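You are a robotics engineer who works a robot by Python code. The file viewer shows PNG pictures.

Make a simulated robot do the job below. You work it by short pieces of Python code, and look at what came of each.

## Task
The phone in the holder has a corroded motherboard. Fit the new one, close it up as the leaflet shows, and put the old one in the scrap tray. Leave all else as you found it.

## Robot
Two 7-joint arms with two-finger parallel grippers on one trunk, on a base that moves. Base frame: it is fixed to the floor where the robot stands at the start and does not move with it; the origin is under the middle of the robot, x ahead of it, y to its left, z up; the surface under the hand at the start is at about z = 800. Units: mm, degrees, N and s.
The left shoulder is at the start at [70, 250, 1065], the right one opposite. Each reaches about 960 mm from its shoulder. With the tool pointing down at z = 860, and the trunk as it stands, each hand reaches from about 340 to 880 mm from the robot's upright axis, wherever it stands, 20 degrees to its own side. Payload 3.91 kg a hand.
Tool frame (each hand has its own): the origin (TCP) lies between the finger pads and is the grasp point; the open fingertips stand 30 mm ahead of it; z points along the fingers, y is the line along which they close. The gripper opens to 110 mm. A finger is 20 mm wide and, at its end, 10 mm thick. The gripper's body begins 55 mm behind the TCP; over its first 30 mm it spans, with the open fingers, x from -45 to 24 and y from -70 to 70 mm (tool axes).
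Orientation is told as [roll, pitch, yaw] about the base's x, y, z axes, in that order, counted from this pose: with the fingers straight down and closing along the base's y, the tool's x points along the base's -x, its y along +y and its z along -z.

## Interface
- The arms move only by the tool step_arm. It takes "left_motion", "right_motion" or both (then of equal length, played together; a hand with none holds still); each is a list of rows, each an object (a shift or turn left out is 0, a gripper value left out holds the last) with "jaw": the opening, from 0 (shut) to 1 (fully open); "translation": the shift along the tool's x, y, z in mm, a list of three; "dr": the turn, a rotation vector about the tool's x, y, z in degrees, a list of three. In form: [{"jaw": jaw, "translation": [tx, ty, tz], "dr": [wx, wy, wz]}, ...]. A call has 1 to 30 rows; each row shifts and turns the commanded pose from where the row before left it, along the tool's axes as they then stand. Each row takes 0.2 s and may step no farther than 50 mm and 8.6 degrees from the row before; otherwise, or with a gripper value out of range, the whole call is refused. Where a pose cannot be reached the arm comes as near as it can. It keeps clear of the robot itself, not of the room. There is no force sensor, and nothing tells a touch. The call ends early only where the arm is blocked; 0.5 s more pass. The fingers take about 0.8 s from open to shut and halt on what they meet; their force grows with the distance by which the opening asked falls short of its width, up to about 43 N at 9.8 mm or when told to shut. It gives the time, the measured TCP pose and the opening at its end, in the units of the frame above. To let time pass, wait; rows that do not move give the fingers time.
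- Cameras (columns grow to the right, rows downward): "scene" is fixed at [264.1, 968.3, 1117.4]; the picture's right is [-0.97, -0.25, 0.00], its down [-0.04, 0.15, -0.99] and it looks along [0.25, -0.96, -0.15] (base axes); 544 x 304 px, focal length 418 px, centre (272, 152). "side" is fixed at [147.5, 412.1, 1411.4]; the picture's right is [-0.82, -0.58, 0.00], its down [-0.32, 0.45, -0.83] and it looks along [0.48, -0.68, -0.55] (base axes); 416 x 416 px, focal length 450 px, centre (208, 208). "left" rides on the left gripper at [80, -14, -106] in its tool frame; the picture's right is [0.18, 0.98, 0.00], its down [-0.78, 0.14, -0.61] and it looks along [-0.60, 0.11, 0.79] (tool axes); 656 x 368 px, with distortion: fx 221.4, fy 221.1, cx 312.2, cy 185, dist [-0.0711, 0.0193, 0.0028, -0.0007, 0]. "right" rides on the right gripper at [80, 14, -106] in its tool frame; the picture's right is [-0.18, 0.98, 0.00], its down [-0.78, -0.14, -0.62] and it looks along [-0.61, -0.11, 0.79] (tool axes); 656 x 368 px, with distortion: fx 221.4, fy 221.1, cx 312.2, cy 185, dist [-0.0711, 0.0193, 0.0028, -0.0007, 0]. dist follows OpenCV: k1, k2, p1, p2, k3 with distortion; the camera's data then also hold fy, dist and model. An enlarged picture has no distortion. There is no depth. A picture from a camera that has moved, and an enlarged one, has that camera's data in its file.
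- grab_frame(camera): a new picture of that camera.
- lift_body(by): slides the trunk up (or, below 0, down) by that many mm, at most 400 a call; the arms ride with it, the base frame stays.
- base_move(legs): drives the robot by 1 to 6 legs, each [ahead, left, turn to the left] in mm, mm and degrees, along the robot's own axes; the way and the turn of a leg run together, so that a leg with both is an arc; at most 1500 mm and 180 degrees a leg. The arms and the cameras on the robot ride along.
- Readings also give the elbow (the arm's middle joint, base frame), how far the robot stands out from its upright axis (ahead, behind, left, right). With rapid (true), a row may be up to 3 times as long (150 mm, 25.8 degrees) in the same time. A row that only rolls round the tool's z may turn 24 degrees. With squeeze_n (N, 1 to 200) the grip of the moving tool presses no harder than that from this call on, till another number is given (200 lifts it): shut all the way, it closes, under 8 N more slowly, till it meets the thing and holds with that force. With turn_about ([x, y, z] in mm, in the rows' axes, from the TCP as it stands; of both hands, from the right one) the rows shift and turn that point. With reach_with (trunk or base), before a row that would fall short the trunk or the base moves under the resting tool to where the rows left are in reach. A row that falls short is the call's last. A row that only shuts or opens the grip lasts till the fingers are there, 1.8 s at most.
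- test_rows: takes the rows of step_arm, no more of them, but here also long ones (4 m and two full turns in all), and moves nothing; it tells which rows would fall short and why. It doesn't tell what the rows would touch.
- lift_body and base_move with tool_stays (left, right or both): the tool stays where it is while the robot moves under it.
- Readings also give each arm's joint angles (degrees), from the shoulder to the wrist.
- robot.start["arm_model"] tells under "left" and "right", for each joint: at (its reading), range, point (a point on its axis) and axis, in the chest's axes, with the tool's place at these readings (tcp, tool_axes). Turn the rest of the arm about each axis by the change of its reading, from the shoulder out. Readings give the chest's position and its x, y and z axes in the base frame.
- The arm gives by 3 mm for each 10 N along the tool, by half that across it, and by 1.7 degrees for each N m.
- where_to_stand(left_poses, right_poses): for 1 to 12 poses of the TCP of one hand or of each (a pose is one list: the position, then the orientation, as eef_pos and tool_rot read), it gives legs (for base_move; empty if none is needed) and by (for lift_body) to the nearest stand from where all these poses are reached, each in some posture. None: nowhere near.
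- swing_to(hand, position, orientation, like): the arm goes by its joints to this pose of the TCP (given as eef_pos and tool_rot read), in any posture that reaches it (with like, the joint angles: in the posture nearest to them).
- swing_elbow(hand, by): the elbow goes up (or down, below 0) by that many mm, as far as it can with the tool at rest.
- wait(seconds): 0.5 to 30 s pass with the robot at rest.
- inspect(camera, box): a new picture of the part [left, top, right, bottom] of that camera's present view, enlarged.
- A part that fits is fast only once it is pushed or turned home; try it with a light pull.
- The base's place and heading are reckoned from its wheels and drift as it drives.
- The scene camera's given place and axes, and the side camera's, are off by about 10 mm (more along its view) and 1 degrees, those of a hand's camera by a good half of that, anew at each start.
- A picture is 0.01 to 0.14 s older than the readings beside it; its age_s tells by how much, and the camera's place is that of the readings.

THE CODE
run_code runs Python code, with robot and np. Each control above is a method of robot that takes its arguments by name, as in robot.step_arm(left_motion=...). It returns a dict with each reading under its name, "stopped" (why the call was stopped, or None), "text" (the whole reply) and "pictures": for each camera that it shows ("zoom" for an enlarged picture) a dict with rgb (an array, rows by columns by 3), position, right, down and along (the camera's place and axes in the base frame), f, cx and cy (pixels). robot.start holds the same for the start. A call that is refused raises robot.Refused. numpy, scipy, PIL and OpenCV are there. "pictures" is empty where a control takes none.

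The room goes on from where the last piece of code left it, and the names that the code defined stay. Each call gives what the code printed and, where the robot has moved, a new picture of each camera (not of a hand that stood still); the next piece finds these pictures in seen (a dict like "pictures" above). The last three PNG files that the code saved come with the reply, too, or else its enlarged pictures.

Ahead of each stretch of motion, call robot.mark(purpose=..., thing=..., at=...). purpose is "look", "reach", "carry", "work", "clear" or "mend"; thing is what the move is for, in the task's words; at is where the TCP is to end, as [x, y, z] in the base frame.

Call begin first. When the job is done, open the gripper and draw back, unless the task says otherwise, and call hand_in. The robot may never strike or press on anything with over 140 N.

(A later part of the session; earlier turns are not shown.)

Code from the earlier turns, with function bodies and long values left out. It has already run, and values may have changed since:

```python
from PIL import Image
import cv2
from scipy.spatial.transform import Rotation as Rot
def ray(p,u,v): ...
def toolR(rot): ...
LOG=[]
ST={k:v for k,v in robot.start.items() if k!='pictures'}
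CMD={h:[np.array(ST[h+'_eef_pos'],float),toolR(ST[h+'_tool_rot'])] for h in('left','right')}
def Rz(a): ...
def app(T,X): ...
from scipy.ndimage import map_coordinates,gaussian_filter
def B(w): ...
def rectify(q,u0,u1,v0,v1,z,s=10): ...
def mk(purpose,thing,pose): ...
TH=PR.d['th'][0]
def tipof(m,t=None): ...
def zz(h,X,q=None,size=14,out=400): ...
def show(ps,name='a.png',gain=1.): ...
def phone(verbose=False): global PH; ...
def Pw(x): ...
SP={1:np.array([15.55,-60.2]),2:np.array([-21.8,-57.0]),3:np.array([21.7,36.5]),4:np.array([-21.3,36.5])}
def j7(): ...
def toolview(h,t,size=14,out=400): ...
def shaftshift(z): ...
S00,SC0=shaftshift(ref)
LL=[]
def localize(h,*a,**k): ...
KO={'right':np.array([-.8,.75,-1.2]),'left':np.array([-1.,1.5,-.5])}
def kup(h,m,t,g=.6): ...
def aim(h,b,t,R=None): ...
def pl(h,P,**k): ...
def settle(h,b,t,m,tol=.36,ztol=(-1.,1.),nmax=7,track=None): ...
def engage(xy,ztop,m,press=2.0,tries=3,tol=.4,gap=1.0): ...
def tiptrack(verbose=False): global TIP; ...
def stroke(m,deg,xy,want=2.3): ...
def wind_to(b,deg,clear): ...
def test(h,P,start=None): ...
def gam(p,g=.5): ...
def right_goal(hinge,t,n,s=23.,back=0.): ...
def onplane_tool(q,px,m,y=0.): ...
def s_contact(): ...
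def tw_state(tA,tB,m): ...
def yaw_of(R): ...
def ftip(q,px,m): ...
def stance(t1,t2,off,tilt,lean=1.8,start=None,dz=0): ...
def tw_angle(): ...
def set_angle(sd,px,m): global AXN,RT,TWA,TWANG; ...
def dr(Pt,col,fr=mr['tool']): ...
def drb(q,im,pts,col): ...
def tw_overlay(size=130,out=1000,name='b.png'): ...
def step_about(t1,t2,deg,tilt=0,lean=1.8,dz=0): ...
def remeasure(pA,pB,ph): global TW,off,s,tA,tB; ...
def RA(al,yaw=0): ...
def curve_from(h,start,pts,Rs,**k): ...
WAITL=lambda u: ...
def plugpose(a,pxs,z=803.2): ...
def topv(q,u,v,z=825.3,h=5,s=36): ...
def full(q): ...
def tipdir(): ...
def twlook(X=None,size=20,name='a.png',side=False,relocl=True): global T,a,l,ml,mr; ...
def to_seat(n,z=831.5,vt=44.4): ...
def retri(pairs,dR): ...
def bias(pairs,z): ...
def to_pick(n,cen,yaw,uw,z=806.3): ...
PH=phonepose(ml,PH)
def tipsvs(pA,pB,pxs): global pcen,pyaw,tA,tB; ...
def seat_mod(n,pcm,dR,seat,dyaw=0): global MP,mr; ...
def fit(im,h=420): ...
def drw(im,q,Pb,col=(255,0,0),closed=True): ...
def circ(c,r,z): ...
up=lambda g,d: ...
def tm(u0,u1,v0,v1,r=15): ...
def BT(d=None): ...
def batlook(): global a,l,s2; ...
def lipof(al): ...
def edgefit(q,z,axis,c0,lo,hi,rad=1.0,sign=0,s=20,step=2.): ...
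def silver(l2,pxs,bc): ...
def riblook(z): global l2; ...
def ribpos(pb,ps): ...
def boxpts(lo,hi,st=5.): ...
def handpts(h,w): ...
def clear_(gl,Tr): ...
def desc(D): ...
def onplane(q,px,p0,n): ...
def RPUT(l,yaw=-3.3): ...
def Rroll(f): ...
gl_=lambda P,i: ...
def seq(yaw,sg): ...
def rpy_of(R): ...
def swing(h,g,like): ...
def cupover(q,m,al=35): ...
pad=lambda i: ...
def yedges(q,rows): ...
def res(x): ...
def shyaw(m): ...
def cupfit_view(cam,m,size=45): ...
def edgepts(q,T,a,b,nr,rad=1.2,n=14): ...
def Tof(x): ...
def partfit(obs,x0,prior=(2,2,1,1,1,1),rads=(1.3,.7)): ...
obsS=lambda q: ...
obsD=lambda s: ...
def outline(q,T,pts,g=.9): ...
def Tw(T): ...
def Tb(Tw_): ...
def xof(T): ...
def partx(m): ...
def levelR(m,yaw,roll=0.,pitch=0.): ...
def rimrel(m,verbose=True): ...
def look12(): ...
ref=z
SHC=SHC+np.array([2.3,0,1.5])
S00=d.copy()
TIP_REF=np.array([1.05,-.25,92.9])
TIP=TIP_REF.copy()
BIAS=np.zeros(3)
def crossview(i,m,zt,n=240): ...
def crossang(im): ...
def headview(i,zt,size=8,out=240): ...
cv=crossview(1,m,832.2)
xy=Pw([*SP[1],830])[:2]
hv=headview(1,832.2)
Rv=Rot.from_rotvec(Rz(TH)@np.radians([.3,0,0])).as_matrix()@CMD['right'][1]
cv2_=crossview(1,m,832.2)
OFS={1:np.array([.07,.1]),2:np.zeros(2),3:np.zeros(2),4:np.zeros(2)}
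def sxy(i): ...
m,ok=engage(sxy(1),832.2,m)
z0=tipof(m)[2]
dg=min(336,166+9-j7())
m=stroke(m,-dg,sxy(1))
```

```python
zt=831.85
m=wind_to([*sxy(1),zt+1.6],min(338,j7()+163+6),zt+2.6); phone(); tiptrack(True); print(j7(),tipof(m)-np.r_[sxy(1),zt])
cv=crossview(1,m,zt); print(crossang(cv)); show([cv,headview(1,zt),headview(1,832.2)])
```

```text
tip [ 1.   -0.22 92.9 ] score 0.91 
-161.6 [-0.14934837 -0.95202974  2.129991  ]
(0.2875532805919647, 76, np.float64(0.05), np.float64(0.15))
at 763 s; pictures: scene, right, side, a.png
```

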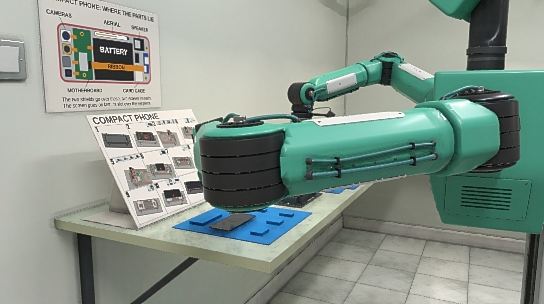

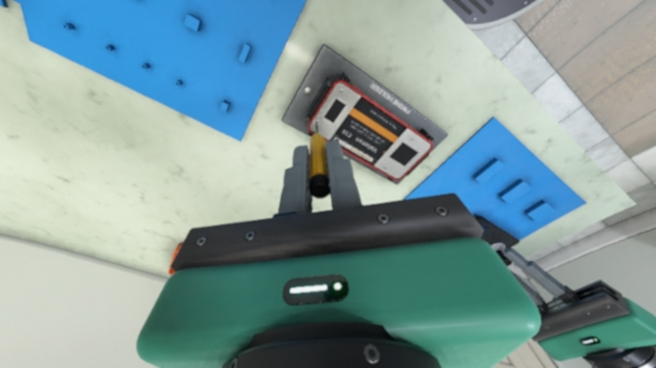

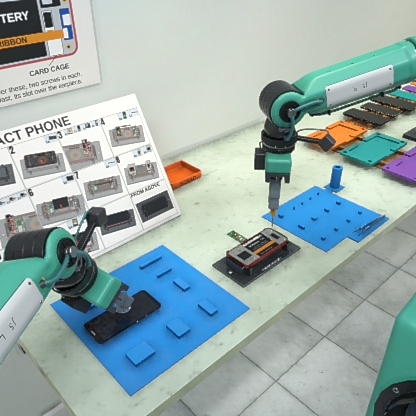

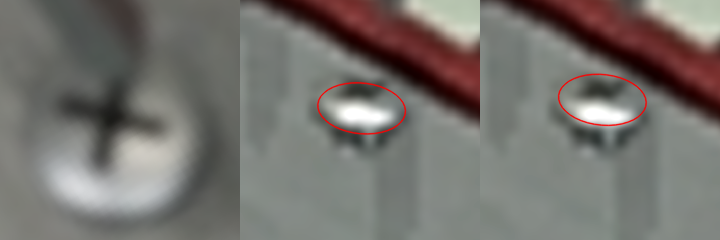

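```python
SC={1:dict(turn=334.7,ang=76,zt=831.87)}
def toolyaw(m): x=Rz(-TH)@m['tool'][:3,0]; return np.degrees(np.arctan2(x[1],x[0]))
def screwin(i,m,degs,back=None,last=None):
    s=SC[i]; strip=[]
    for k,dg in enumerate(degs):
        mk('work',f'screw {i}',aim('right',[*sxy(i),s['zt']-1.2],TIP))
        m,ok=engage(sxy(i),s['zt'],m)
        if not ok: return m,'noseat',strip
        z0=tipof(m)[2]; dg=min(dg,166+9-j7()); a=toolview('right',TIP,6,160)
        m=stroke(m,-dg,sxy(i)); phone(); tiptrack(); t=tipof(m); a2=toolview('right',TIP,6,160)
        print('  stroke',round(dg),(t-np.r_[sxy(i),z0]).round(2),'z',t[2].round(2),'j7',j7(),'PH',PH.round(2),'TIP',TIP.round(2))
        s['turn']+=dg; s['zt']=max(830.8,832.2-.35*s['turn']/360); s['exp']=(s['ang']-dg)%90
        if np.hypot(*(t[:2]-sxy(i)))>1.1: return m,'slipped',strip+[np.concatenate([gam(a,.8),gam(a2,.8)])]
        if k==len(degs)-1 and last=='stay': return m,'in',strip+[np.concatenate([gam(a,.8),gam(a2,.8)])]
        nb=back if (back and k==len(degs)-1) else 338
        m=wind_to([*sxy(i),s['zt']+1.7],min(nb,j7()+163+6),s['zt']+2.6); phone(); tiptrack()
        cv=crossview(i,m,s['zt'],240); ca=crossang(cv); lag=(ca[1]-s['exp']+45)%90-45; s['ang']=ca[1]
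        print('  total',round(s['turn']),'cross',ca[1],'expected',round(s['exp']),'lag',round(lag),'q',round(ca[0],2),'off',np.round(ca[2:],2),'j7',j7())
        strip.append(np.concatenate([gam(a,.8),gam(a2,.8),cv2.resize(cv,(160,160)),headview(i,s['zt'],8,160)]))
        if abs(lag)>9: return m,'lag',strip
    return m,'done',strip
m,st,strip=screwin(1,m,[336,336]); print(st,SC); show(strip)
```

```text
engage n 6 from [-0.28 -0.15  0.46] -> [ 0.21  0.02 -1.3 ]
  tip [ 0.54 -0.21 92.9 ] score 0.93 
  stroke 336 [-0.1   0.   -0.15] z 830.42 j7 167.7 PH [ 0.22 -0.05  0.15] TIP [ 0.54 -0.21 92.9 ]
  total 671 cross 10 expected 10 lag 0 q 0.31 off [0.05 0.2 ] j7 -162.8
  engage n 4 from [ 0.04  0.19 -0.15] -> [-0.   -0.02 -1.4 ]
  tip [-0.34 -0.02 92.9 ] score 0.94 
  stroke 336 [-0.02  0.15 -0.12] z 830.03 j7 166.5 PH [0.34 0.07 0.02] TIP [-0.34 -0.02 92.9 ]
  total 1007 cross 34 expected 34 lag 0 q 0.29 off [0.1  0.15] j7 -161.5
done {1: {'turn': 1006.7, 'ang': 34, 'zt': 831.221263888889, 'exp': 34}}
at 783 s; pictures: scene, side, a.png
```

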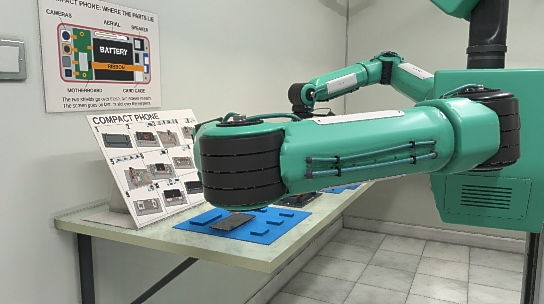

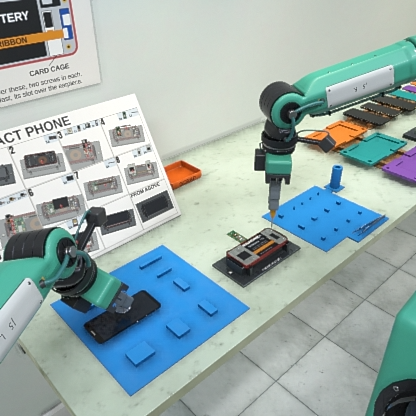

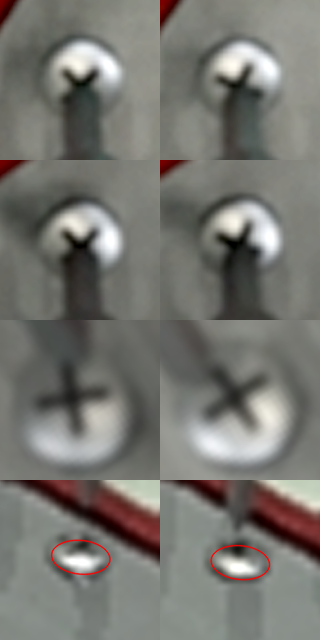

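```python
def tiptrack(verbose=False):
    global TIP,BIAS
    z=toolview('right',SHC+[TIP[0]-TIP_REF[0],0,0]*np.array(1/1.15),14,280); d,sc=shaftshift(z); d=d-S00
    o,r0=ray(ref,140,140); o1,r1=ray(z,140+d[0],140+d[1]); a=o+r0*(81.5-o[2])/r0[2]; b=o1+r1*(81.5-o1[2])/r1[2]
    new=TIP_REF+(b-a)*1.15; good=sc>.8*SC0 and np.linalg.norm(new-TIP)<1.3
    if verbose or not good: print('  tip',new.round(2),'score',round(sc/SC0,2),'' if good else 'ignored')
    if good: TIP=new; BIAS=np.array([np.clip(.7-.5*TIP[0],-.3,1.5),0,0])
tiptrack(True)
m,st,strip=screwin(1,m,[336],back=200); print(st,SC); show(strip+[cv2.resize(headview(1,SC[1]['zt'],8,320),(640,640))])
```

```text
tip [-0.35 -0.04 92.9 ] score 0.84 
  engage n 5 from [-0.25 -0.37 -0.53] -> [-0.06  0.16 -1.41]
  stroke 336 [-0.05  0.19 -0.12] z 829.7 j7 168.9 PH [0.33 0.09 0.01] TIP [-0.49 -0.1  92.9 ]
  total 1343 cross 66 expected 58 lag 8 q 0.02 off [-0.35  0.35] j7 -26.2
done {1: {'turn': 1342.7, 'ang': 66, 'zt': 830.8945972222223, 'exp': 58}}
at 792 s; pictures: scene, right, side, a.png
```

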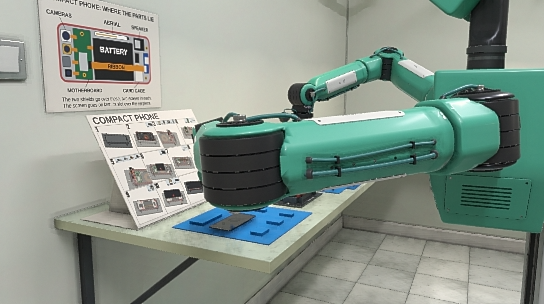

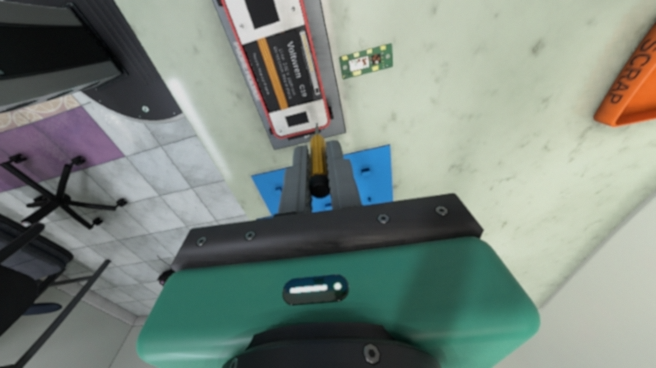

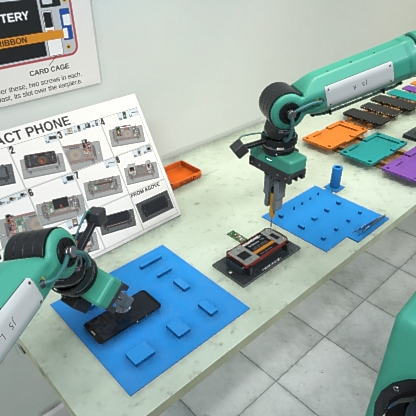

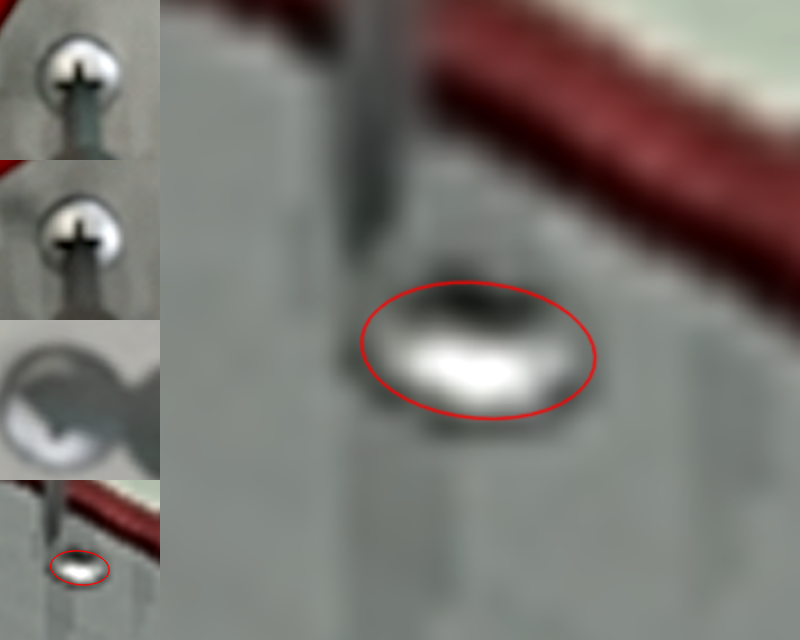

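```python
SC[1]['ang']=58
m,ok=engage(sxy(1),SC[1]['zt'],m); print(ok)
if ok:
    a=toolview('right',TIP,5,300); y0=toolyaw(m); z0=tipof(m)[2]
    m=stroke(m,-130,sxy(1)); phone(True); tiptrack(True); print((tipof(m)-np.r_[sxy(1),z0]).round(2),(toolyaw(m)-y0+180)%360-180,j7(),ST['right_width'])
    show([gam(a,.8),gam(toolview('right',TIP,5,300),.8),headview(1,830.8,8,300)])
```

```text
engage n 7 from [ 0.71 -0.35  0.35] -> [-0.16 -0.05 -0.92]
True
 phone [0.35 0.06 0.01] [('of', 27, np.float64(-0.0)), ('or', 23, np.float64(0.11)), ('in', 29, np.float64(0.05)), ('il', 30, np.float64(-0.02))]
  tip [-0.49 -0.1  92.9 ] score 1.5 
[-0.33  0.04 -0.25] -129.73153595671408 99.6 12.3
at 797 s; pictures: scene, right, side, a.png
```

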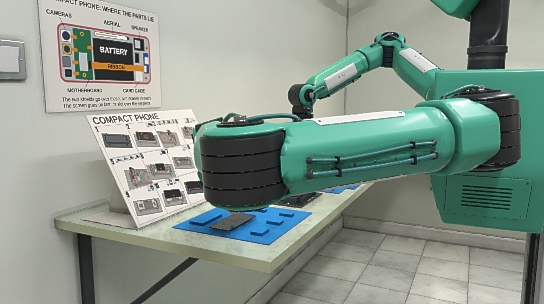

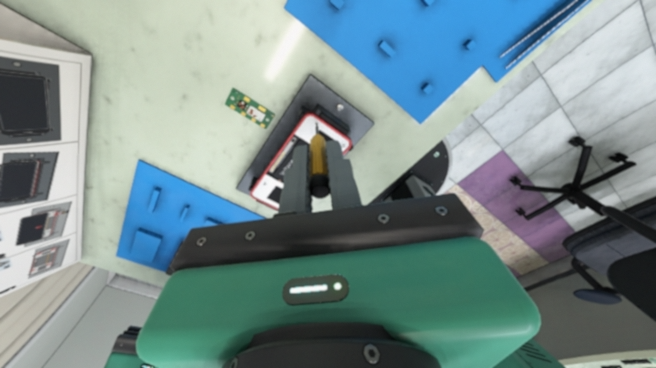

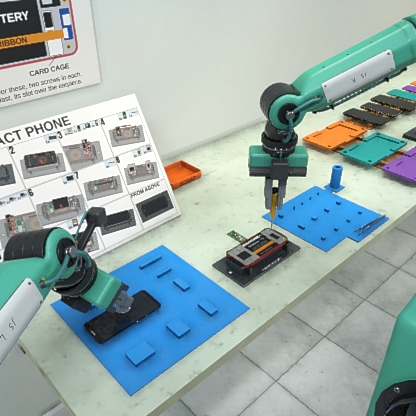

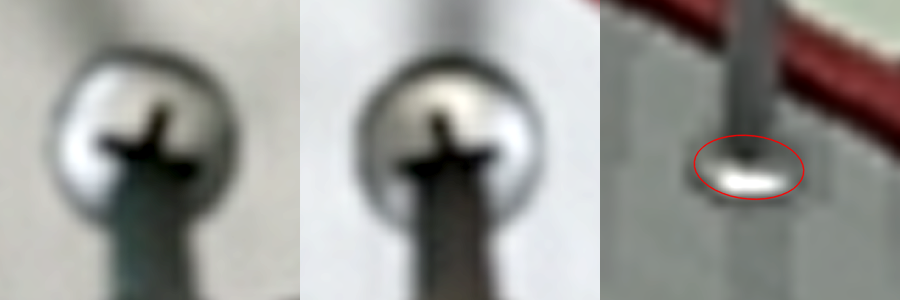

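```python
SC[1]['turn']=1448; SC[1]['done']=True
rows=[l for l in LL if l[0]=='right' and l[1]>755]
prev=None
for hh,t,p,R,T,n in rows:
    c=B(p+R@TIP); a=B(app(T,TIP)); st=LOG[n-1]['st']; pm,Rm=np.array(st['right_eef_pos'],float),toolR(st['right_tool_rot']); mm_=B(pm+Rm@TIP)
    print(t,'cmd',(c-[15.5,-60.3,830]).round(2),'act',(a-[15.5,-60.3,830]).round(2),'a-c',(a-c).round(2),'read-c',(mm_-c).round(1),np.round(st['right_joint angles'],1))
```

```text
755.5 cmd [1.18 0.09 2.58] act [1.   0.75 3.43] a-c [-0.18  0.66  0.86] read-c [-1.7 -2.5  1.6] [ -51.6  135.8   49.1  112.4  -69.3   70.2 -159.7]
756.0 cmd [ 1.18  0.11 -1.62] act [1.04 0.75 0.82] a-c [-0.14  0.65  2.45] read-c [-1.8 -1.4  2.4] [ -51.9  135.8   48.9  112.4  -69.5   69.9 -159.7]
759.4 cmd [ 0.64  0.55 -2.62] act [0.85 1.16 0.7 ] a-c [0.21 0.62 3.32] read-c [-1.7 -0.9  3.3] [-43.1 142.8  35.8 112.5 -61.   60.  169.8]
763.3 cmd [1.55 0.2  2.68] act [ 1.03 -0.18  3.97] a-c [-0.52 -0.38  1.3 ] read-c [-2.2 -2.8  1.1] [ -57.4  132.4   57.4  112.2  -72.6   75.7 -161.6]
763.7 cmd [1.52 0.84 1.68] act [0.71 0.41 3.28] a-c [-0.81 -0.43  1.6 ] read-c [-2.9 -2.5  1.8] [ -57.5  132.5   57.3  112.2  -72.7   75.6 -161.9]
763.9 cmd [1.74 1.04 1.48] act [0.73 0.42 3.31] a-c [-1.01 -0.63  1.83] read-c [-3.2 -2.7  2. ] [ -57.5  132.5   57.3  112.2  -72.7   75.6 -161.9]
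764.3 cmd [1.97 1.25 1.18] act [1.22 1.4  2.38] a-c [-0.75  0.15  1.2 ] read-c [-1.8 -0.5  0.2] [ -57.6  132.7   57.3  112.1  -72.7   75.5 -161.9]
764.6 cmd [2.02 0.89 1.48] act [1.29 1.36 2.31] a-c [-0.73  0.47  0.83] read-c [-2.  -0.3 -0.1] [ -57.6  132.7   57.3  112.1  -72.7   75.5 -161.8]
765.1 cmd [1.93 0.54 1.78] act [1.28 1.32 2.37] a-c [-0.65  0.78  0.59] read-c [-1.8 -0.1 -0.3] [ -57.6  132.6   57.3  112.1  -72.7   75.5 -161.9]
765.4 cmd [1.84 0.19 2.08] act [1.43 0.91 2.4 ] a-c [-0.41  0.72  0.33] read-c [-2.  -2.9  0.1] [ -57.6  132.6   57.3  112.1  -72.7   75.5 -161.9]
765.9 cmd [ 1.69  0.07 -1.72] act [1.36 0.79 0.57] a-c [-0.33  0.71  2.29] read-c [-3.5 -0.8  2.1] [ -57.8  132.6   57.2  112.1  -72.9   75.3 -161.9]
769.3 cmd [ 1.12  0.46 -2.62] act [0.71 1.17 0.42] a-c [-0.41  0.71  3.04] read-c [-3.7 -0.4  2.8] [-44.1 142.1  37.  112.1 -61.6  61.1 167.7]
773.0 cmd [1.7  0.32 2.68] act [ 1.37 -0.21  3.34] a-c [-0.33 -0.53  0.66] read-c [-2.7 -3.   1. ] [ -55.6  133.2   54.6  112.3  -71.8   73.7 -162.8]
773.6 cmd [1.51 0.69 1.88] act [0.24 1.62 2.59] a-c [-1.27  0.93  0.71] read-c [-2.6 -1.6  1. ] [ -55.7  133.3   54.7  112.5  -71.8   73.6 -162.9]
773.9 cmd [1.97 0.03 1.88] act [1.82 0.76 2.85] a-c [-0.15  0.73  0.97] read-c [-1.5 -1.3  1.7] [ -55.7  133.3   54.7  112.2  -71.8   73.6 -163.2]
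774.6 cmd [ 1.61 -0.17  1.68] act [ 1.31 -0.31  2.8 ] a-c [-0.3  -0.15  1.12] read-c [-1.8 -2.6  0.4] [ -55.6  133.2   54.6  112.3  -71.8   73.6 -163.2]
775.0 cmd [1.49 0.27 1.58] act [1.07 0.25 2.7 ] a-c [-0.42 -0.01  1.12] read-c [-1.4 -2.6  1.3] [ -55.7  133.2   54.6  112.3  -71.8   73.6 -163.2]
775.5 cmd [ 1.56  0.35 -2.52] act [1.15 0.45 0.15] a-c [-0.42  0.09  2.67] read-c [-1.8 -3.3  3.8] [ -55.9  133.2   54.4  112.4  -72.    73.3 -163.2]
778.9 cmd [ 1.16  0.61 -3.52] act [0.59 0.52 0.03] a-c [-0.57 -0.09  3.55] read-c [-1.5 -2.2  3. ] [-43.5 143.   35.9 112.1 -60.8  60.5 166.5]
782.8 cmd [1.05 0.2  1.88] act [0.48 0.85 2.44] a-c [-0.56  0.65  0.57] read-c [-2.2 -2.1  0.3] [ -57.6  132.3   57.1  112.6  -73.3   75.  -161.5]
783.2 cmd [ 1.1  -0.15  1.48] act [1.48 0.64 2.57] a-c [0.38 0.79 1.09] read-c [-1.2 -0.9  1. ] [ -57.6  132.3   57.1  112.5  -73.2   75.  -161.5]
783.5 cmd [ 0.59 -0.34  1.27] act [1.39 0.61 2.49] a-c [0.8  0.95 1.22] read-c [-0.8 -0.7  1.1] [ -57.6  132.3   57.1  112.5  -73.2   75.  -161.5]
784.1 cmd [ 0.16 -0.46  1.17] act [ 0.51 -0.36  2.55] a-c [0.35 0.1  1.38] read-c [-1.6 -3.2  1.6] [ -57.5  132.1   57.1  112.6  -73.3   75.  -161.6]
784.6 cmd [ 0.25 -0.11  0.97] act [ 0.29 -0.27  2.6 ] a-c [ 0.04 -0.16  1.62] read-c [-1.9 -3.4  1.9] [ -57.5  132.1   57.   112.7  -73.2   75.  -161.5]
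785.1 cmd [0.42 0.31 0.78] act [0.84 0.71 2.75] a-c [0.43 0.4  1.97] read-c [-0.  -2.4  2.4] [ -57.5  132.3   57.1  112.6  -73.2   75.  -161.5]
785.6 cmd [ 0.26  0.06 -3.52] act [ 0.55  0.51 -0.19] a-c [0.29 0.45 3.34] read-c [-2.4 -1.2  3.6] [ -56.6  132.7   55.5  112.7  -72.9   73.8 -161.6]
789.1 cmd [ 0.6   0.92 -4.62] act [ 0.41  0.48 -0.3 ] a-c [-0.18 -0.45  4.32] read-c [-1.9 -2.9  3.9] [-44.5 141.9  37.8 112.6 -63.1  61.6 168.9]
791.9 cmd [0.14 0.08 0.88] act [0.77 2.01 1.9 ] a-c [0.64 1.93 1.02] read-c [-0.9 -1.7  1.7] [-54.8 133.9  53.3 112.5 -71.4  72.7 -26.2]
792.4 cmd [-0.05 -1.11  0.67] act [-0.07  0.8   2.22] a-c [-0.02  1.92  1.55] read-c [-1.9 -2.   1.2] [-54.7 133.7  53.2 112.6 -71.4  72.8 -26.2]
793.0 cmd [ 0.22 -1.53  0.47] act [0.65 0.3  2.38] a-c [0.43 1.84 1.91] read-c [-1.5 -1.7  2. ] [-54.7 133.7  53.2 112.5 -71.4  72.8 -26.4]
793.4 cmd [-0.02 -2.11  0.16] act [ 0.66 -0.24  1.5 ] a-c [0.68 1.88 1.33] read-c [-1.4 -1.2  1.3] [-54.8 133.7  53.1 112.5 -71.5  72.7 -26.4]
793.7 cmd [-0.24 -2.4   0.36] act [ 0.62 -0.24  1.42] a-c [0.86 2.16 1.05] read-c [-1.3 -1.   1.1] [-54.8 133.7  53.1 112.5 -71.5  72.7 -26.4]
794.2 cmd [-0.45 -2.59  0.66] act [-0.33 -1.08  2.51] a-c [0.12 1.51 1.85] read-c [-2.5 -2.3  2.4] [-54.6 133.5  53.1 112.7 -71.4  72.8 -26.4]
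794.7 cmd [ 0.02 -1.62  0.27] act [ 0.95 -0.25  1.56] a-c [0.93 1.37 1.29] read-c [-1.9 -3.3  0.3] [-54.7 133.7  53.1 112.4 -71.4  72.7 -26.4]
795.3 cmd [-0.42 -2.09  0.46] act [-0.41 -0.14  1.54] a-c [0.01 1.95 1.08] read-c [-2.2 -2.   1.4] [-54.6 133.6  53.  112.7 -71.5  72.6 -26.3]
795.8 cmd [-0.03 -2.3  -3.34] act [ 0.33  0.27 -0.02] a-c [0.36 2.57 3.31] read-c [-0.2 -2.6  3.5] [-54.8 133.7  52.9 112.5 -71.5  72.4 -26.4]
797.5 cmd [-0.52 -0.85 -3.73] act [ 0.15  0.3  -0.28] a-c [0.67 1.15 3.45] read-c [-1.7 -2.3  3.7] [-46.8 139.3  41.3 112.3 -64.7  64.4  99.6]
at 797 s; pictures: none, as the robot has not moved
```

```python
def goto(i,m,clear=835.5):
    mk('carry','screwdriver',aim('right',[*sxy(i),834.5],TIP))
    m=wind_to([*sxy(i),834.6],min(338,j7()+163+WOFF.get(i,0)),clear); phone(); tiptrack()
    cv=crossview(i,m,832.2); ca=crossang(cv); print('at',i,(tipof(m)-np.r_[sxy(i),832.2]).round(2),'j7',j7(),'cross',ca); SC[i]=dict(turn=0,ang=ca[1],zt=832.2)
    return m,cv,ca
WOFF={2:3}
m,cv,ca=goto(2,m)
c1=crossview(1,m,830.8); print(crossang(c1),(58-105)%90)
show([cv,headview(2,832.2),c1,headview(1,830.8)])
```

```text
tip [-0.43 -0.07 92.9 ] score 0.75 ignored
at 2 [-0.19 -1.77  1.65] j7 -157.2 cross (0.26284724473953247, 30, np.float64(0.0), np.float64(0.05))
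(0.008265660144388676, 30, np.float64(0.3), np.float64(0.05)) 43
at 801 s; pictures: scene, right, side, a.png
```

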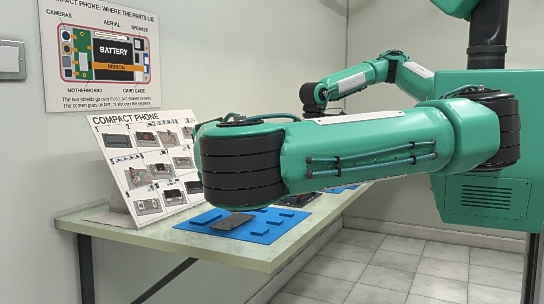

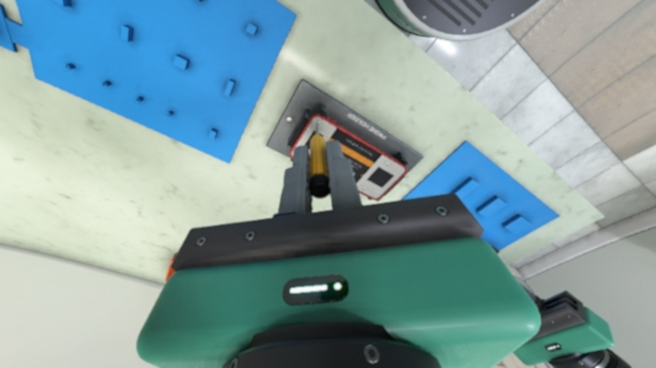

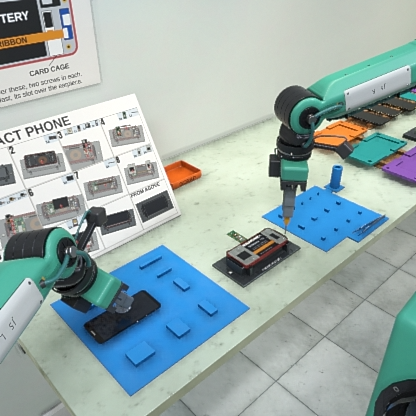

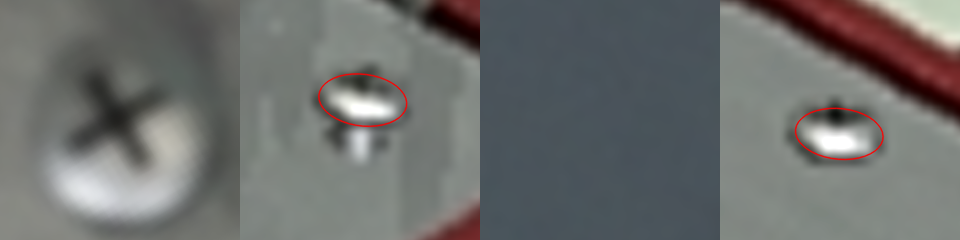

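```python
def tiptrack(verbose=False):
    global TIP,BIAS
    z=toolview('right',SHC+[TIP[0]-TIP_REF[0],0,0]*np.array(1/1.15),14,280); d,sc=shaftshift(z); d=d-S00
    o,r0=ray(ref,140,140); o1,r1=ray(z,140+d[0],140+d[1]); a=o+r0*(81.5-o[2])/r0[2]; b=o1+r1*(81.5-o1[2])/r1[2]
    new=TIP_REF+(b-a)*1.15; dd=np.linalg.norm(new-TIP); good=(sc>.8*SC0 and dd<1.3) or (sc>.6*SC0 and dd<.35)
    if verbose or not good: print('  tip',new.round(2),'score',round(sc/SC0,2),'' if good else 'ignored')
    if good: TIP=new; BIAS=np.array([np.clip(.7-.5*TIP[0],-.3,1.5),0,0])
def engage(xy,ztop,m,press=2.0,tries=3,tol=.5,gap=1.0):
    for k in range(tries):
        m,e,n=settle('right',[*xy,ztop+gap],TIP,m,tol-.12*k,(-1.6,1.),nmax=6,track=tiptrack)
        pl('right',[aim('right',[*xy,ztop-1.-press],TIP)])
        m=localize('right',verbose=False); tiptrack(); d=tipof(m)-np.r_[xy,ztop]
        print('  engage n',n,'from',e.round(2),'->',d.round(2))
        if np.hypot(*d[:2])<.55 and -1.8<d[2]<-.6: return m,True
        if k==tries-1: break
        pl('right',[aim('right',[*xy,ztop+gap],TIP)]); m=localize('right',verbose=False)
    return m,False
OFS[2]=np.array([0.,.05])
m,st,strip=screwin(2,m,[296]*4); print(st,SC[2]); show(strip)
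```

```text
engage n 1 from [-0.03  0.01  0.25] -> [-0.02  0.01 -1.37]
  stroke 296 [-0.31  0.11  0.26] z 831.09 j7 134.0 PH [ 0.37  0.02 -0.  ] TIP [-0.53 -0.05 92.9 ]
  total 296 cross 6 expected 4 lag 2 q 0.24 off [0.   0.05] j7 -164.0
  engage n 2 from [ 0.04 -0.14  0.9 ] -> [ 0.1   0.15 -1.43]
  stroke 296 [-0.34  0.1   0.16] z 830.64 j7 128.1 PH [ 0.4   0.08 -0.03] TIP [-0.58 -0.11 92.9 ]
  total 592 cross 70 expected 70 lag 0 q 0.27 off [0.   0.05] j7 -164.9
  engage n 1 from [ 0.13  0.13 -0.15] -> [ 0.32  0.6  -0.61]
  engage n 3 from [-0.15 -0.13 -0.55] -> [-0.04  0.06 -1.17]
  stroke 296 [-0.33  0.14 -0.11] z 830.35 j7 126.6 PH [ 0.4   0.08 -0.03] TIP [-0.69  0.09 92.9 ]
  total 888 cross 42 expected 44 lag -2 q 0.23 off [0.05 0.05] j7 -164.7
  engage n 0 from [-0.17  0.    0.54] -> [ 0.    0.16 -1.31]
  stroke 296 [-0.37  0.21  0.17] z 830.19 j7 127.4 PH [ 0.4   0.09 -0.03] TIP [-0.78 -0.01 92.9 ]
  total 1184 cross 18 expected 16 lag 2 q 0.3 off [0.   0.05] j7 -165.0
done {'turn': 1184, 'ang': 18, 'zt': 831.0488888888889, 'exp': 16}
at 834 s; pictures: scene, right, side, a.png
```

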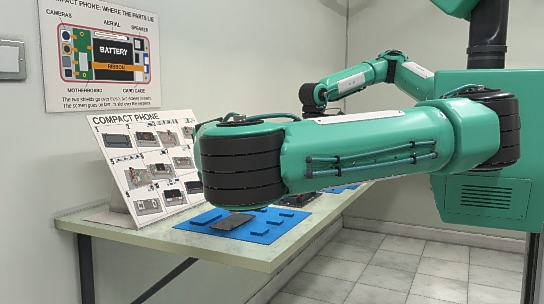

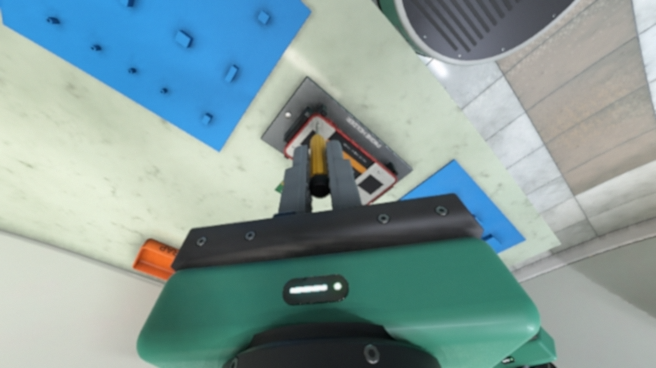

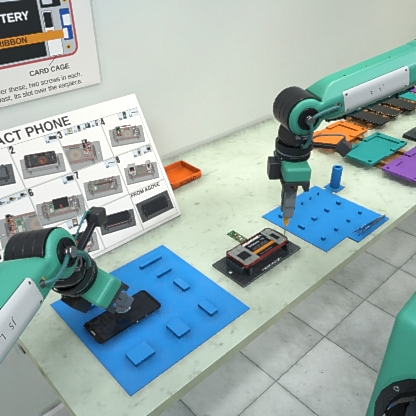

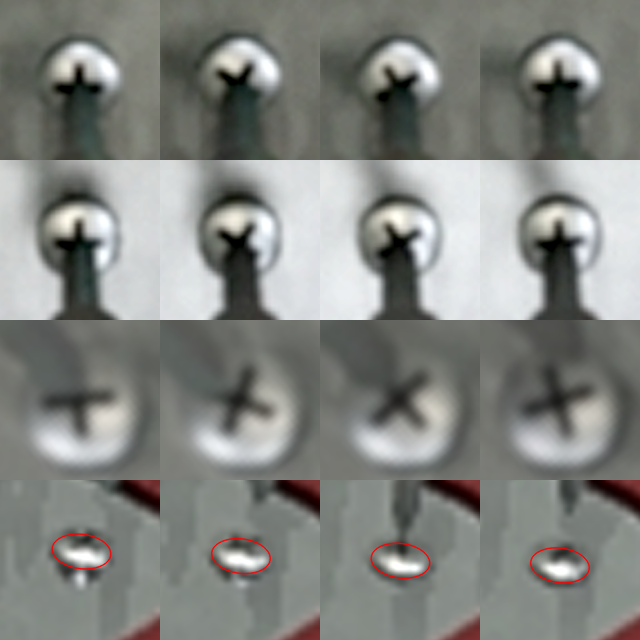

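```python
def laststroke(i,m,dg):
    mk('work',f'screw {i}',aim('right',[*sxy(i),SC[i]['zt']-1.2],TIP))
    m,ok=engage(sxy(i),SC[i]['zt'],m)
    if not ok: return m,False
    a=toolview('right',TIP,5,300); z0=tipof(m)[2]
    m=stroke(m,-dg,sxy(i)); phone(); tiptrack(); print((tipof(m)-np.r_[sxy(i),z0]).round(2),j7(),ST['right_width'],PH.round(2),TIP.round(2))
    show([gam(a,.8),gam(toolview('right',TIP,5,300),.8),headview(i,830.8,8,300)]); return m,True
m,ok=laststroke(2,m,292)
```

```text
engage n 1 from [ 0.16 -0.14 -0.04] -> [-0.37  0.56 -0.62]
  engage n 4 from [-0.1  -0.34  0.41] -> [ 0.06  0.19 -1.24]
[-0.44  0.21  0.17] 122.5 12.3 [ 0.4   0.1  -0.03] [-0.79 -0.06 92.9 ]
at 841 s; pictures: scene, right, side, a.png
```

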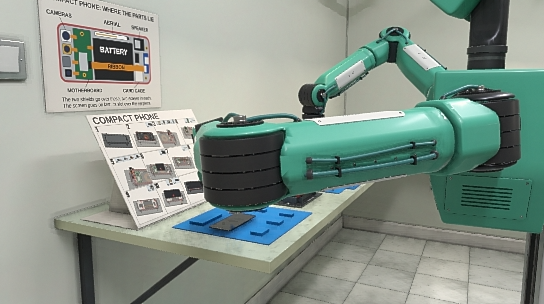

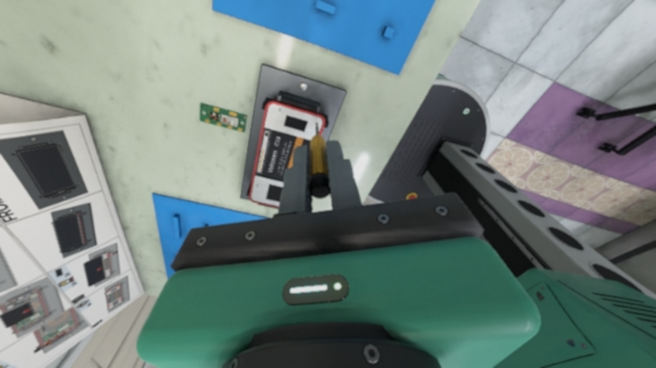

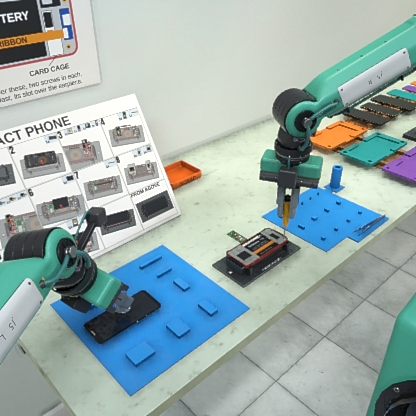

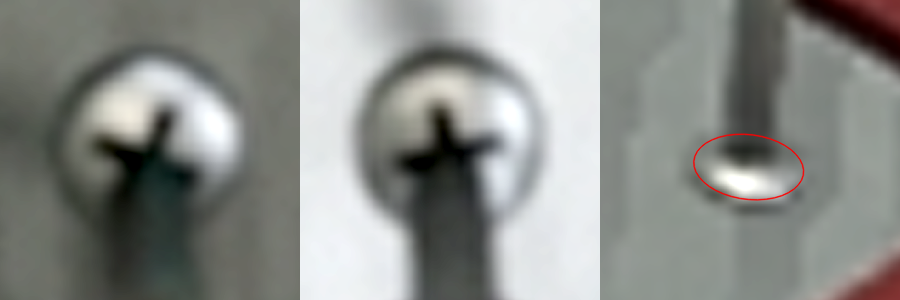

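```python
SC[2]['done']=True; WOFF[4]=10; KO['right']=np.array([-.2,.2,1.2])
m,cv,ca=goto(4,m); show([cv,headview(4,832.2),headview(2,830.8),headview(1,830.8)]); print(ST['right_joint angles'])
```

```text
at 4 [0.17 0.17 2.05] j7 -158.1 cross (0.31373023986816406, 76, np.float64(0.0), np.float64(0.2))
[-62.3, 142.2, 65.8, 115.7, -73.1, 75.4, -158.1]
at 845 s; pictures: scene, right, side, a.png
```

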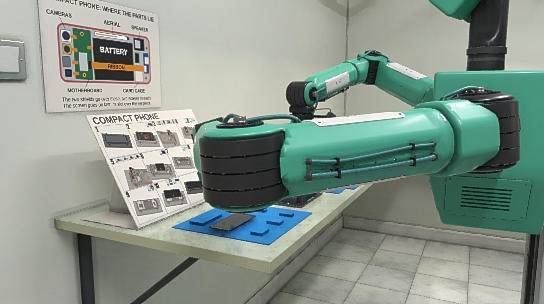

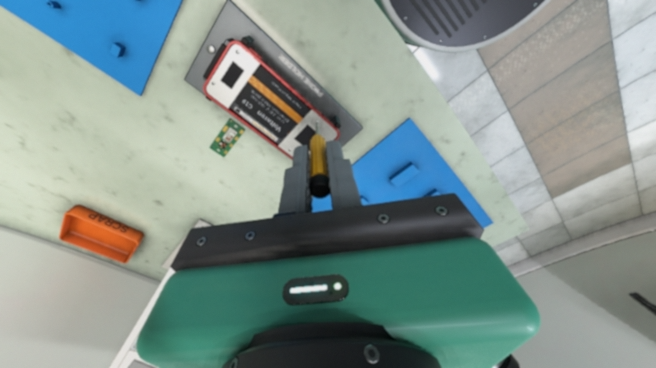

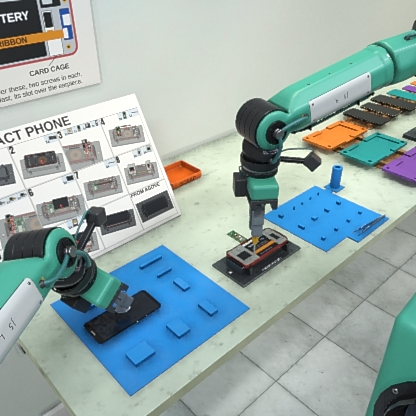

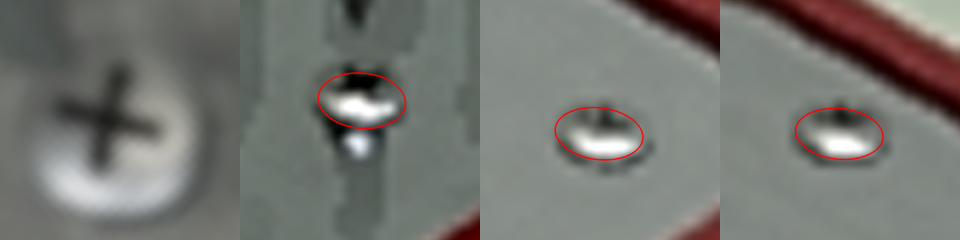

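```python
OFS[4]=np.array([0.,.15])
p0,R0=CMD['right']; c0=p0+R0@TIP-[0,0,5]
ok=test('right',[(c0-R0@Rz(a)@TIP,R0@Rz(a)) for a in np.linspace(0,296,14)])
if ok:
    m,st,strip=screwin(4,m,[296]*4); print(st,SC[4]); show(strip)
```

```text
every row is in reach
  engage n 0 from [-0.23 -0.1  -1.05] -> [ 0.02  0.28 -1.25]
  stroke 296 [-0.02  0.07 -0.11] z 830.84 j7 134.7 PH [0.43 0.11 0.09] TIP [-0.84 -0.02 92.9 ]
  total 296 cross 50 expected 50 lag 0 q 0.27 off [0.   0.15] j7 -166.3
  engage n 4 from [0.23 0.39 0.11] -> [-0.11  0.05 -1.24]
  stroke 296 [-0.05 -0.13  0.05] z 830.72 j7 127.0 PH [0.41 0.07 0.13] TIP [-0.73 -0.04 92.9 ]
  total 592 cross 22 expected 24 lag -2 q 0.25 off [0.05 0.1 ] j7 -165.4
  engage n 3 from [-0.46  0.2   0.02] -> [-0.39 -0.   -1.32]
  stroke 296 [ 0.09 -0.06  0.05] z 830.35 j7 127.2 PH [0.24 0.1  0.21] TIP [-0.82  0.06 92.9 ]
  total 888 cross 0 expected 86 lag 4 q 0.31 off [0.  0.2] j7 -166.0
  engage n 5 from [ 0.09 -0.07 -0.86] -> [-0.06  0.1  -1.38]
  stroke 296 [-0.01 -0.02  0.16] z 830.11 j7 127.1 PH [0.42 0.12 0.09] TIP [-0.87  0.03 92.9 ]
  total 1184 cross 62 expected 64 lag -2 q 0.29 off [0.   0.15] j7 -166.0
done {'turn': 1184, 'ang': 62, 'zt': 831.0488888888889, 'exp': 64}
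at 878 s; pictures: scene, right, side, a.png
```

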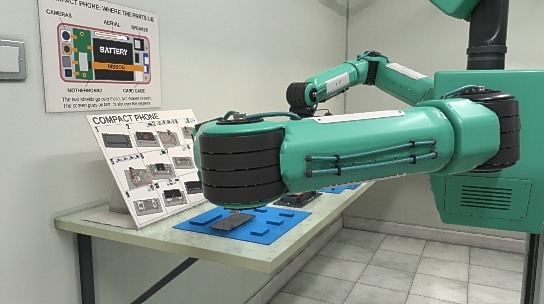

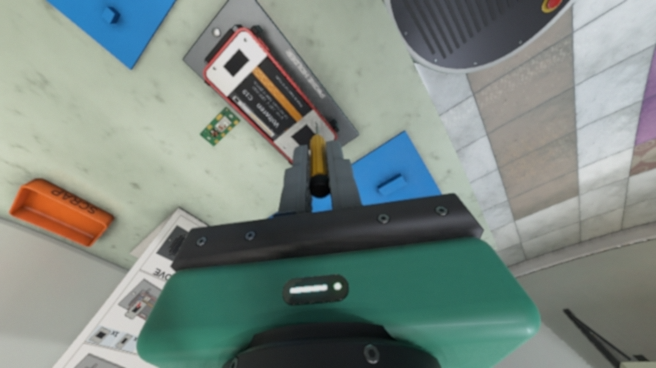

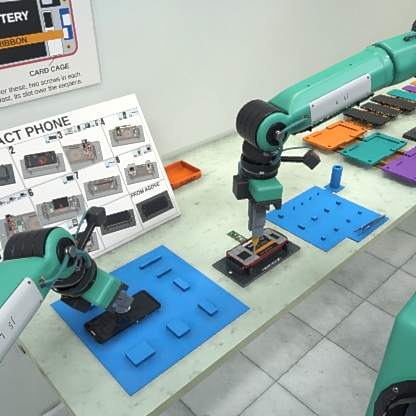

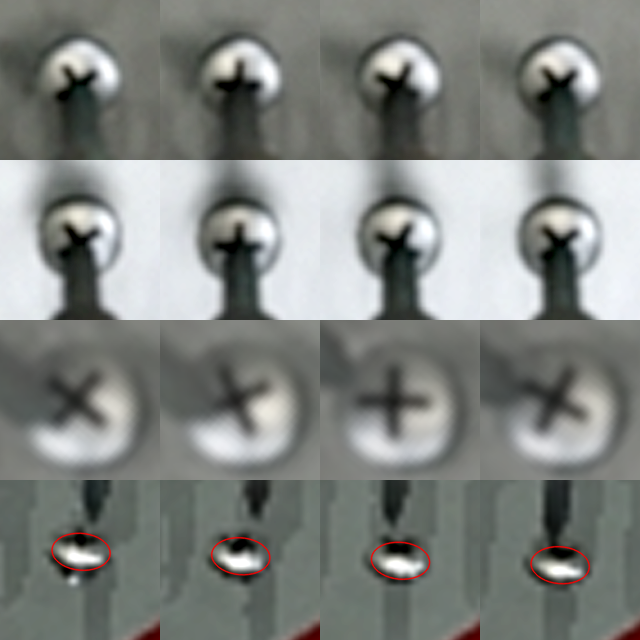

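```python
m,ok=laststroke(4,m,292)
```

```text
engage n 2 from [-0.12 -0.15 -0.12] -> [-0.06  0.09 -1.24]
[-0.08 -0.13  0.3 ] 122.6 12.3 [0.42 0.11 0.08] [-0.89 -0.   92.9 ]
at 882 s; pictures: scene, right, side, a.png
```

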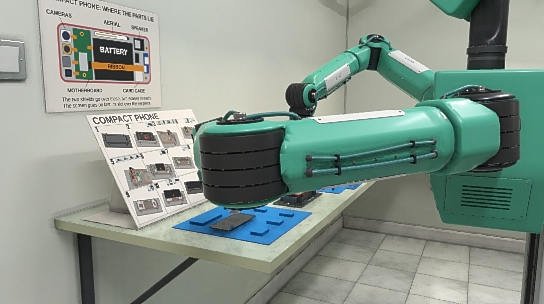

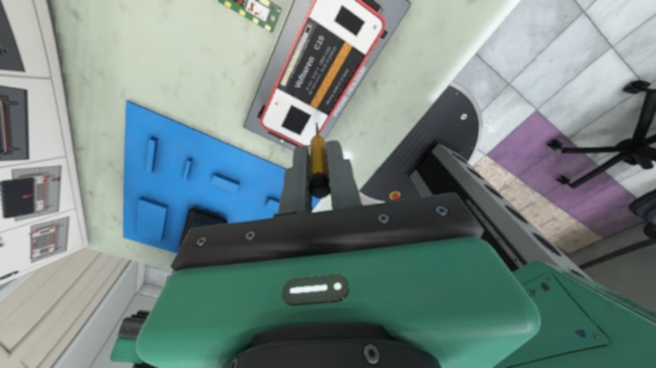

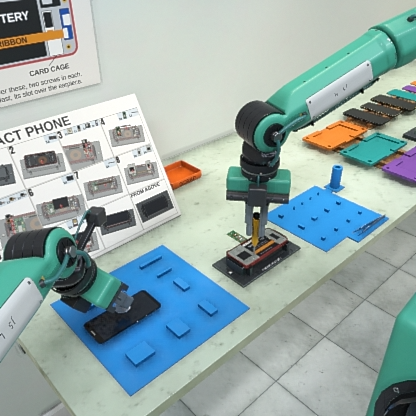

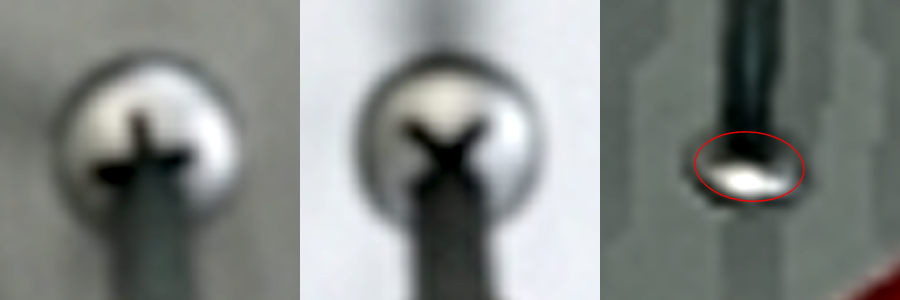

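```python
SC[4]['done']=True; WOFF[3]=3
m,cv,ca=goto(3,m); print(ST['right_joint angles']); OFS[3]=np.array(ca[2:])*.8 if ca[0]>.2 else np.array([0,.15])
Image.fromarray(np.concatenate([cv,headview(3,832.2),headview(4,830.8)],1)).save('b.png')
p0,R0=CMD['right']; c0=p0+R0@TIP-[0,0,5]
ok=test('right',[(c0-R0@Rz(a)@TIP,R0@Rz(a)) for a in np.linspace(0,296,14)])
if ok and ca[0]>.2:
    m,st,strip=screwin(3,m,[296]*4); print(st,SC[3]); show(strip)
```

```text
at 3 [-0.18  0.09  3.26] j7 -168.1 cross (0.3101765215396881, 84, np.float64(0.0), np.float64(0.25))
[-64.8, 143.6, 66.9, 108.3, -73.1, 76.9, -168.1]
every row is in reach
  engage n 1 from [ 0.03  0.49 -0.22] -> [-0.14  0.22 -1.25]
  stroke 296 [-0.1   0.03 -0.12] z 830.83 j7 125.7 PH [0.38 0.12 0.01] TIP [-0.86 -0.08 92.9 ]
  total 296 cross 60 expected 58 lag 2 q 0.25 off [0.  0.3] j7 -166.6
  engage n 0 from [-0.34  0.27 -0.11] -> [-0.01  0.12 -1.32]
  stroke 296 [-0.11  0.03 -0.1 ] z 830.49 j7 127.4 PH [0.37 0.13 0.  ] TIP [-0.88 -0.03 92.9 ]
  total 592 cross 34 expected 34 lag 0 q 0.29 off [0.   0.25] j7 -167.1
  engage n 2 from [-0.06 -0.14  0.07] -> [-0.02  0.14 -1.28]
  stroke 296 [-0.04 -0.01  0.03] z 830.37 j7 126.9 PH [0.38 0.12 0.01] TIP [-0.87 -0.06 92.9 ]
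  total 888 cross 8 expected 8 lag 0 q 0.31 off [0.   0.25] j7 -167.0
  engage n 2 from [-0.19  0.3   0.07] -> [-0.04  0.01 -1.25]
  stroke 296 [-0.09  0.04 -0.11] z 829.98 j7 127.1 PH [0.37 0.12 0.  ] TIP [-0.9 -0.  92.9]
  total 1184 cross 72 expected 72 lag 0 q 0.3 off [0.  0.3] j7 -167.5
done {'turn': 1184, 'ang': 72, 'zt': 831.0488888888889, 'exp': 72}
at 917 s; pictures: scene, right, side, b.png, a.png
```

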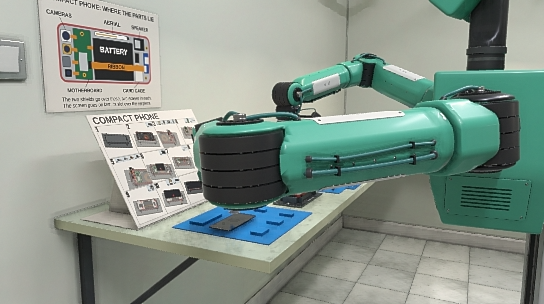

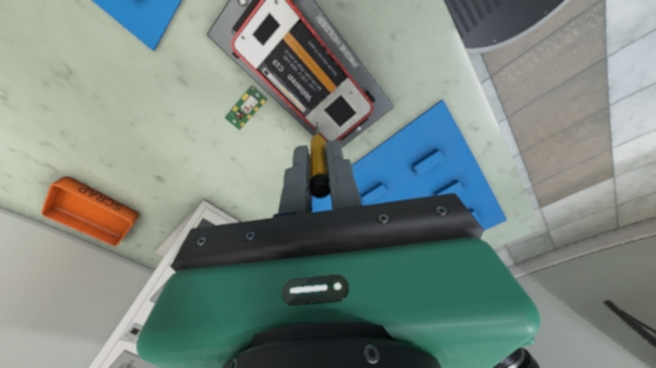

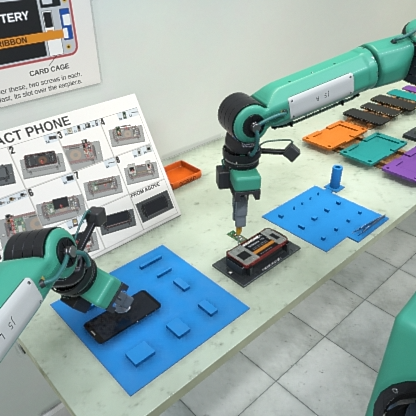

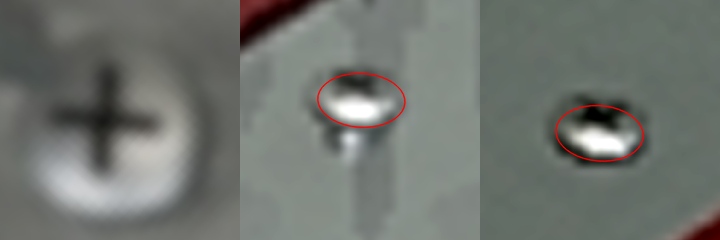

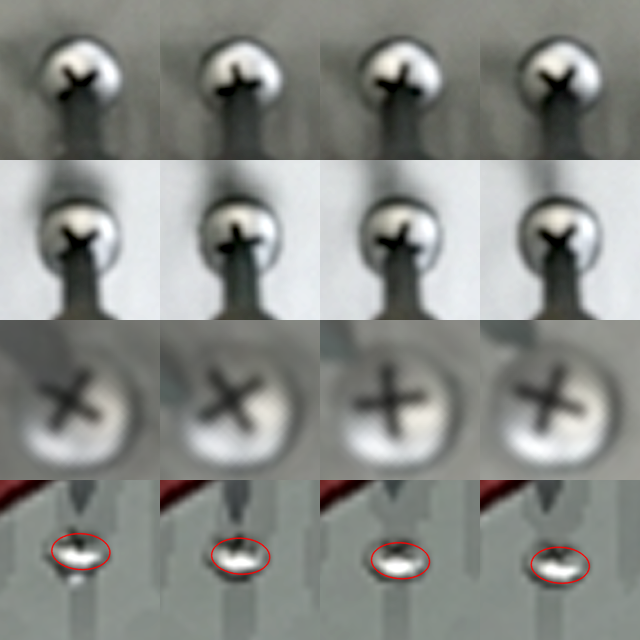

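```python
m,ok=laststroke(3,m,292); print(ST['right_tool_rot'],ST['right_joint angles'])
```

```text
engage n 1 from [ 0.24 -0.05  0.19] -> [-0.07  0.08 -1.15]
[-0.16  0.07 -0.03] 122.7 12.3 [0.37 0.12 0.  ] [-0.91 -0.   92.9 ]
[0.0, 0.4, 113.2] [-59.0, 146.6, 58.2, 108.3, -69.1, 70.4, 122.7]
at 921 s; pictures: scene, right, side, a.png
```

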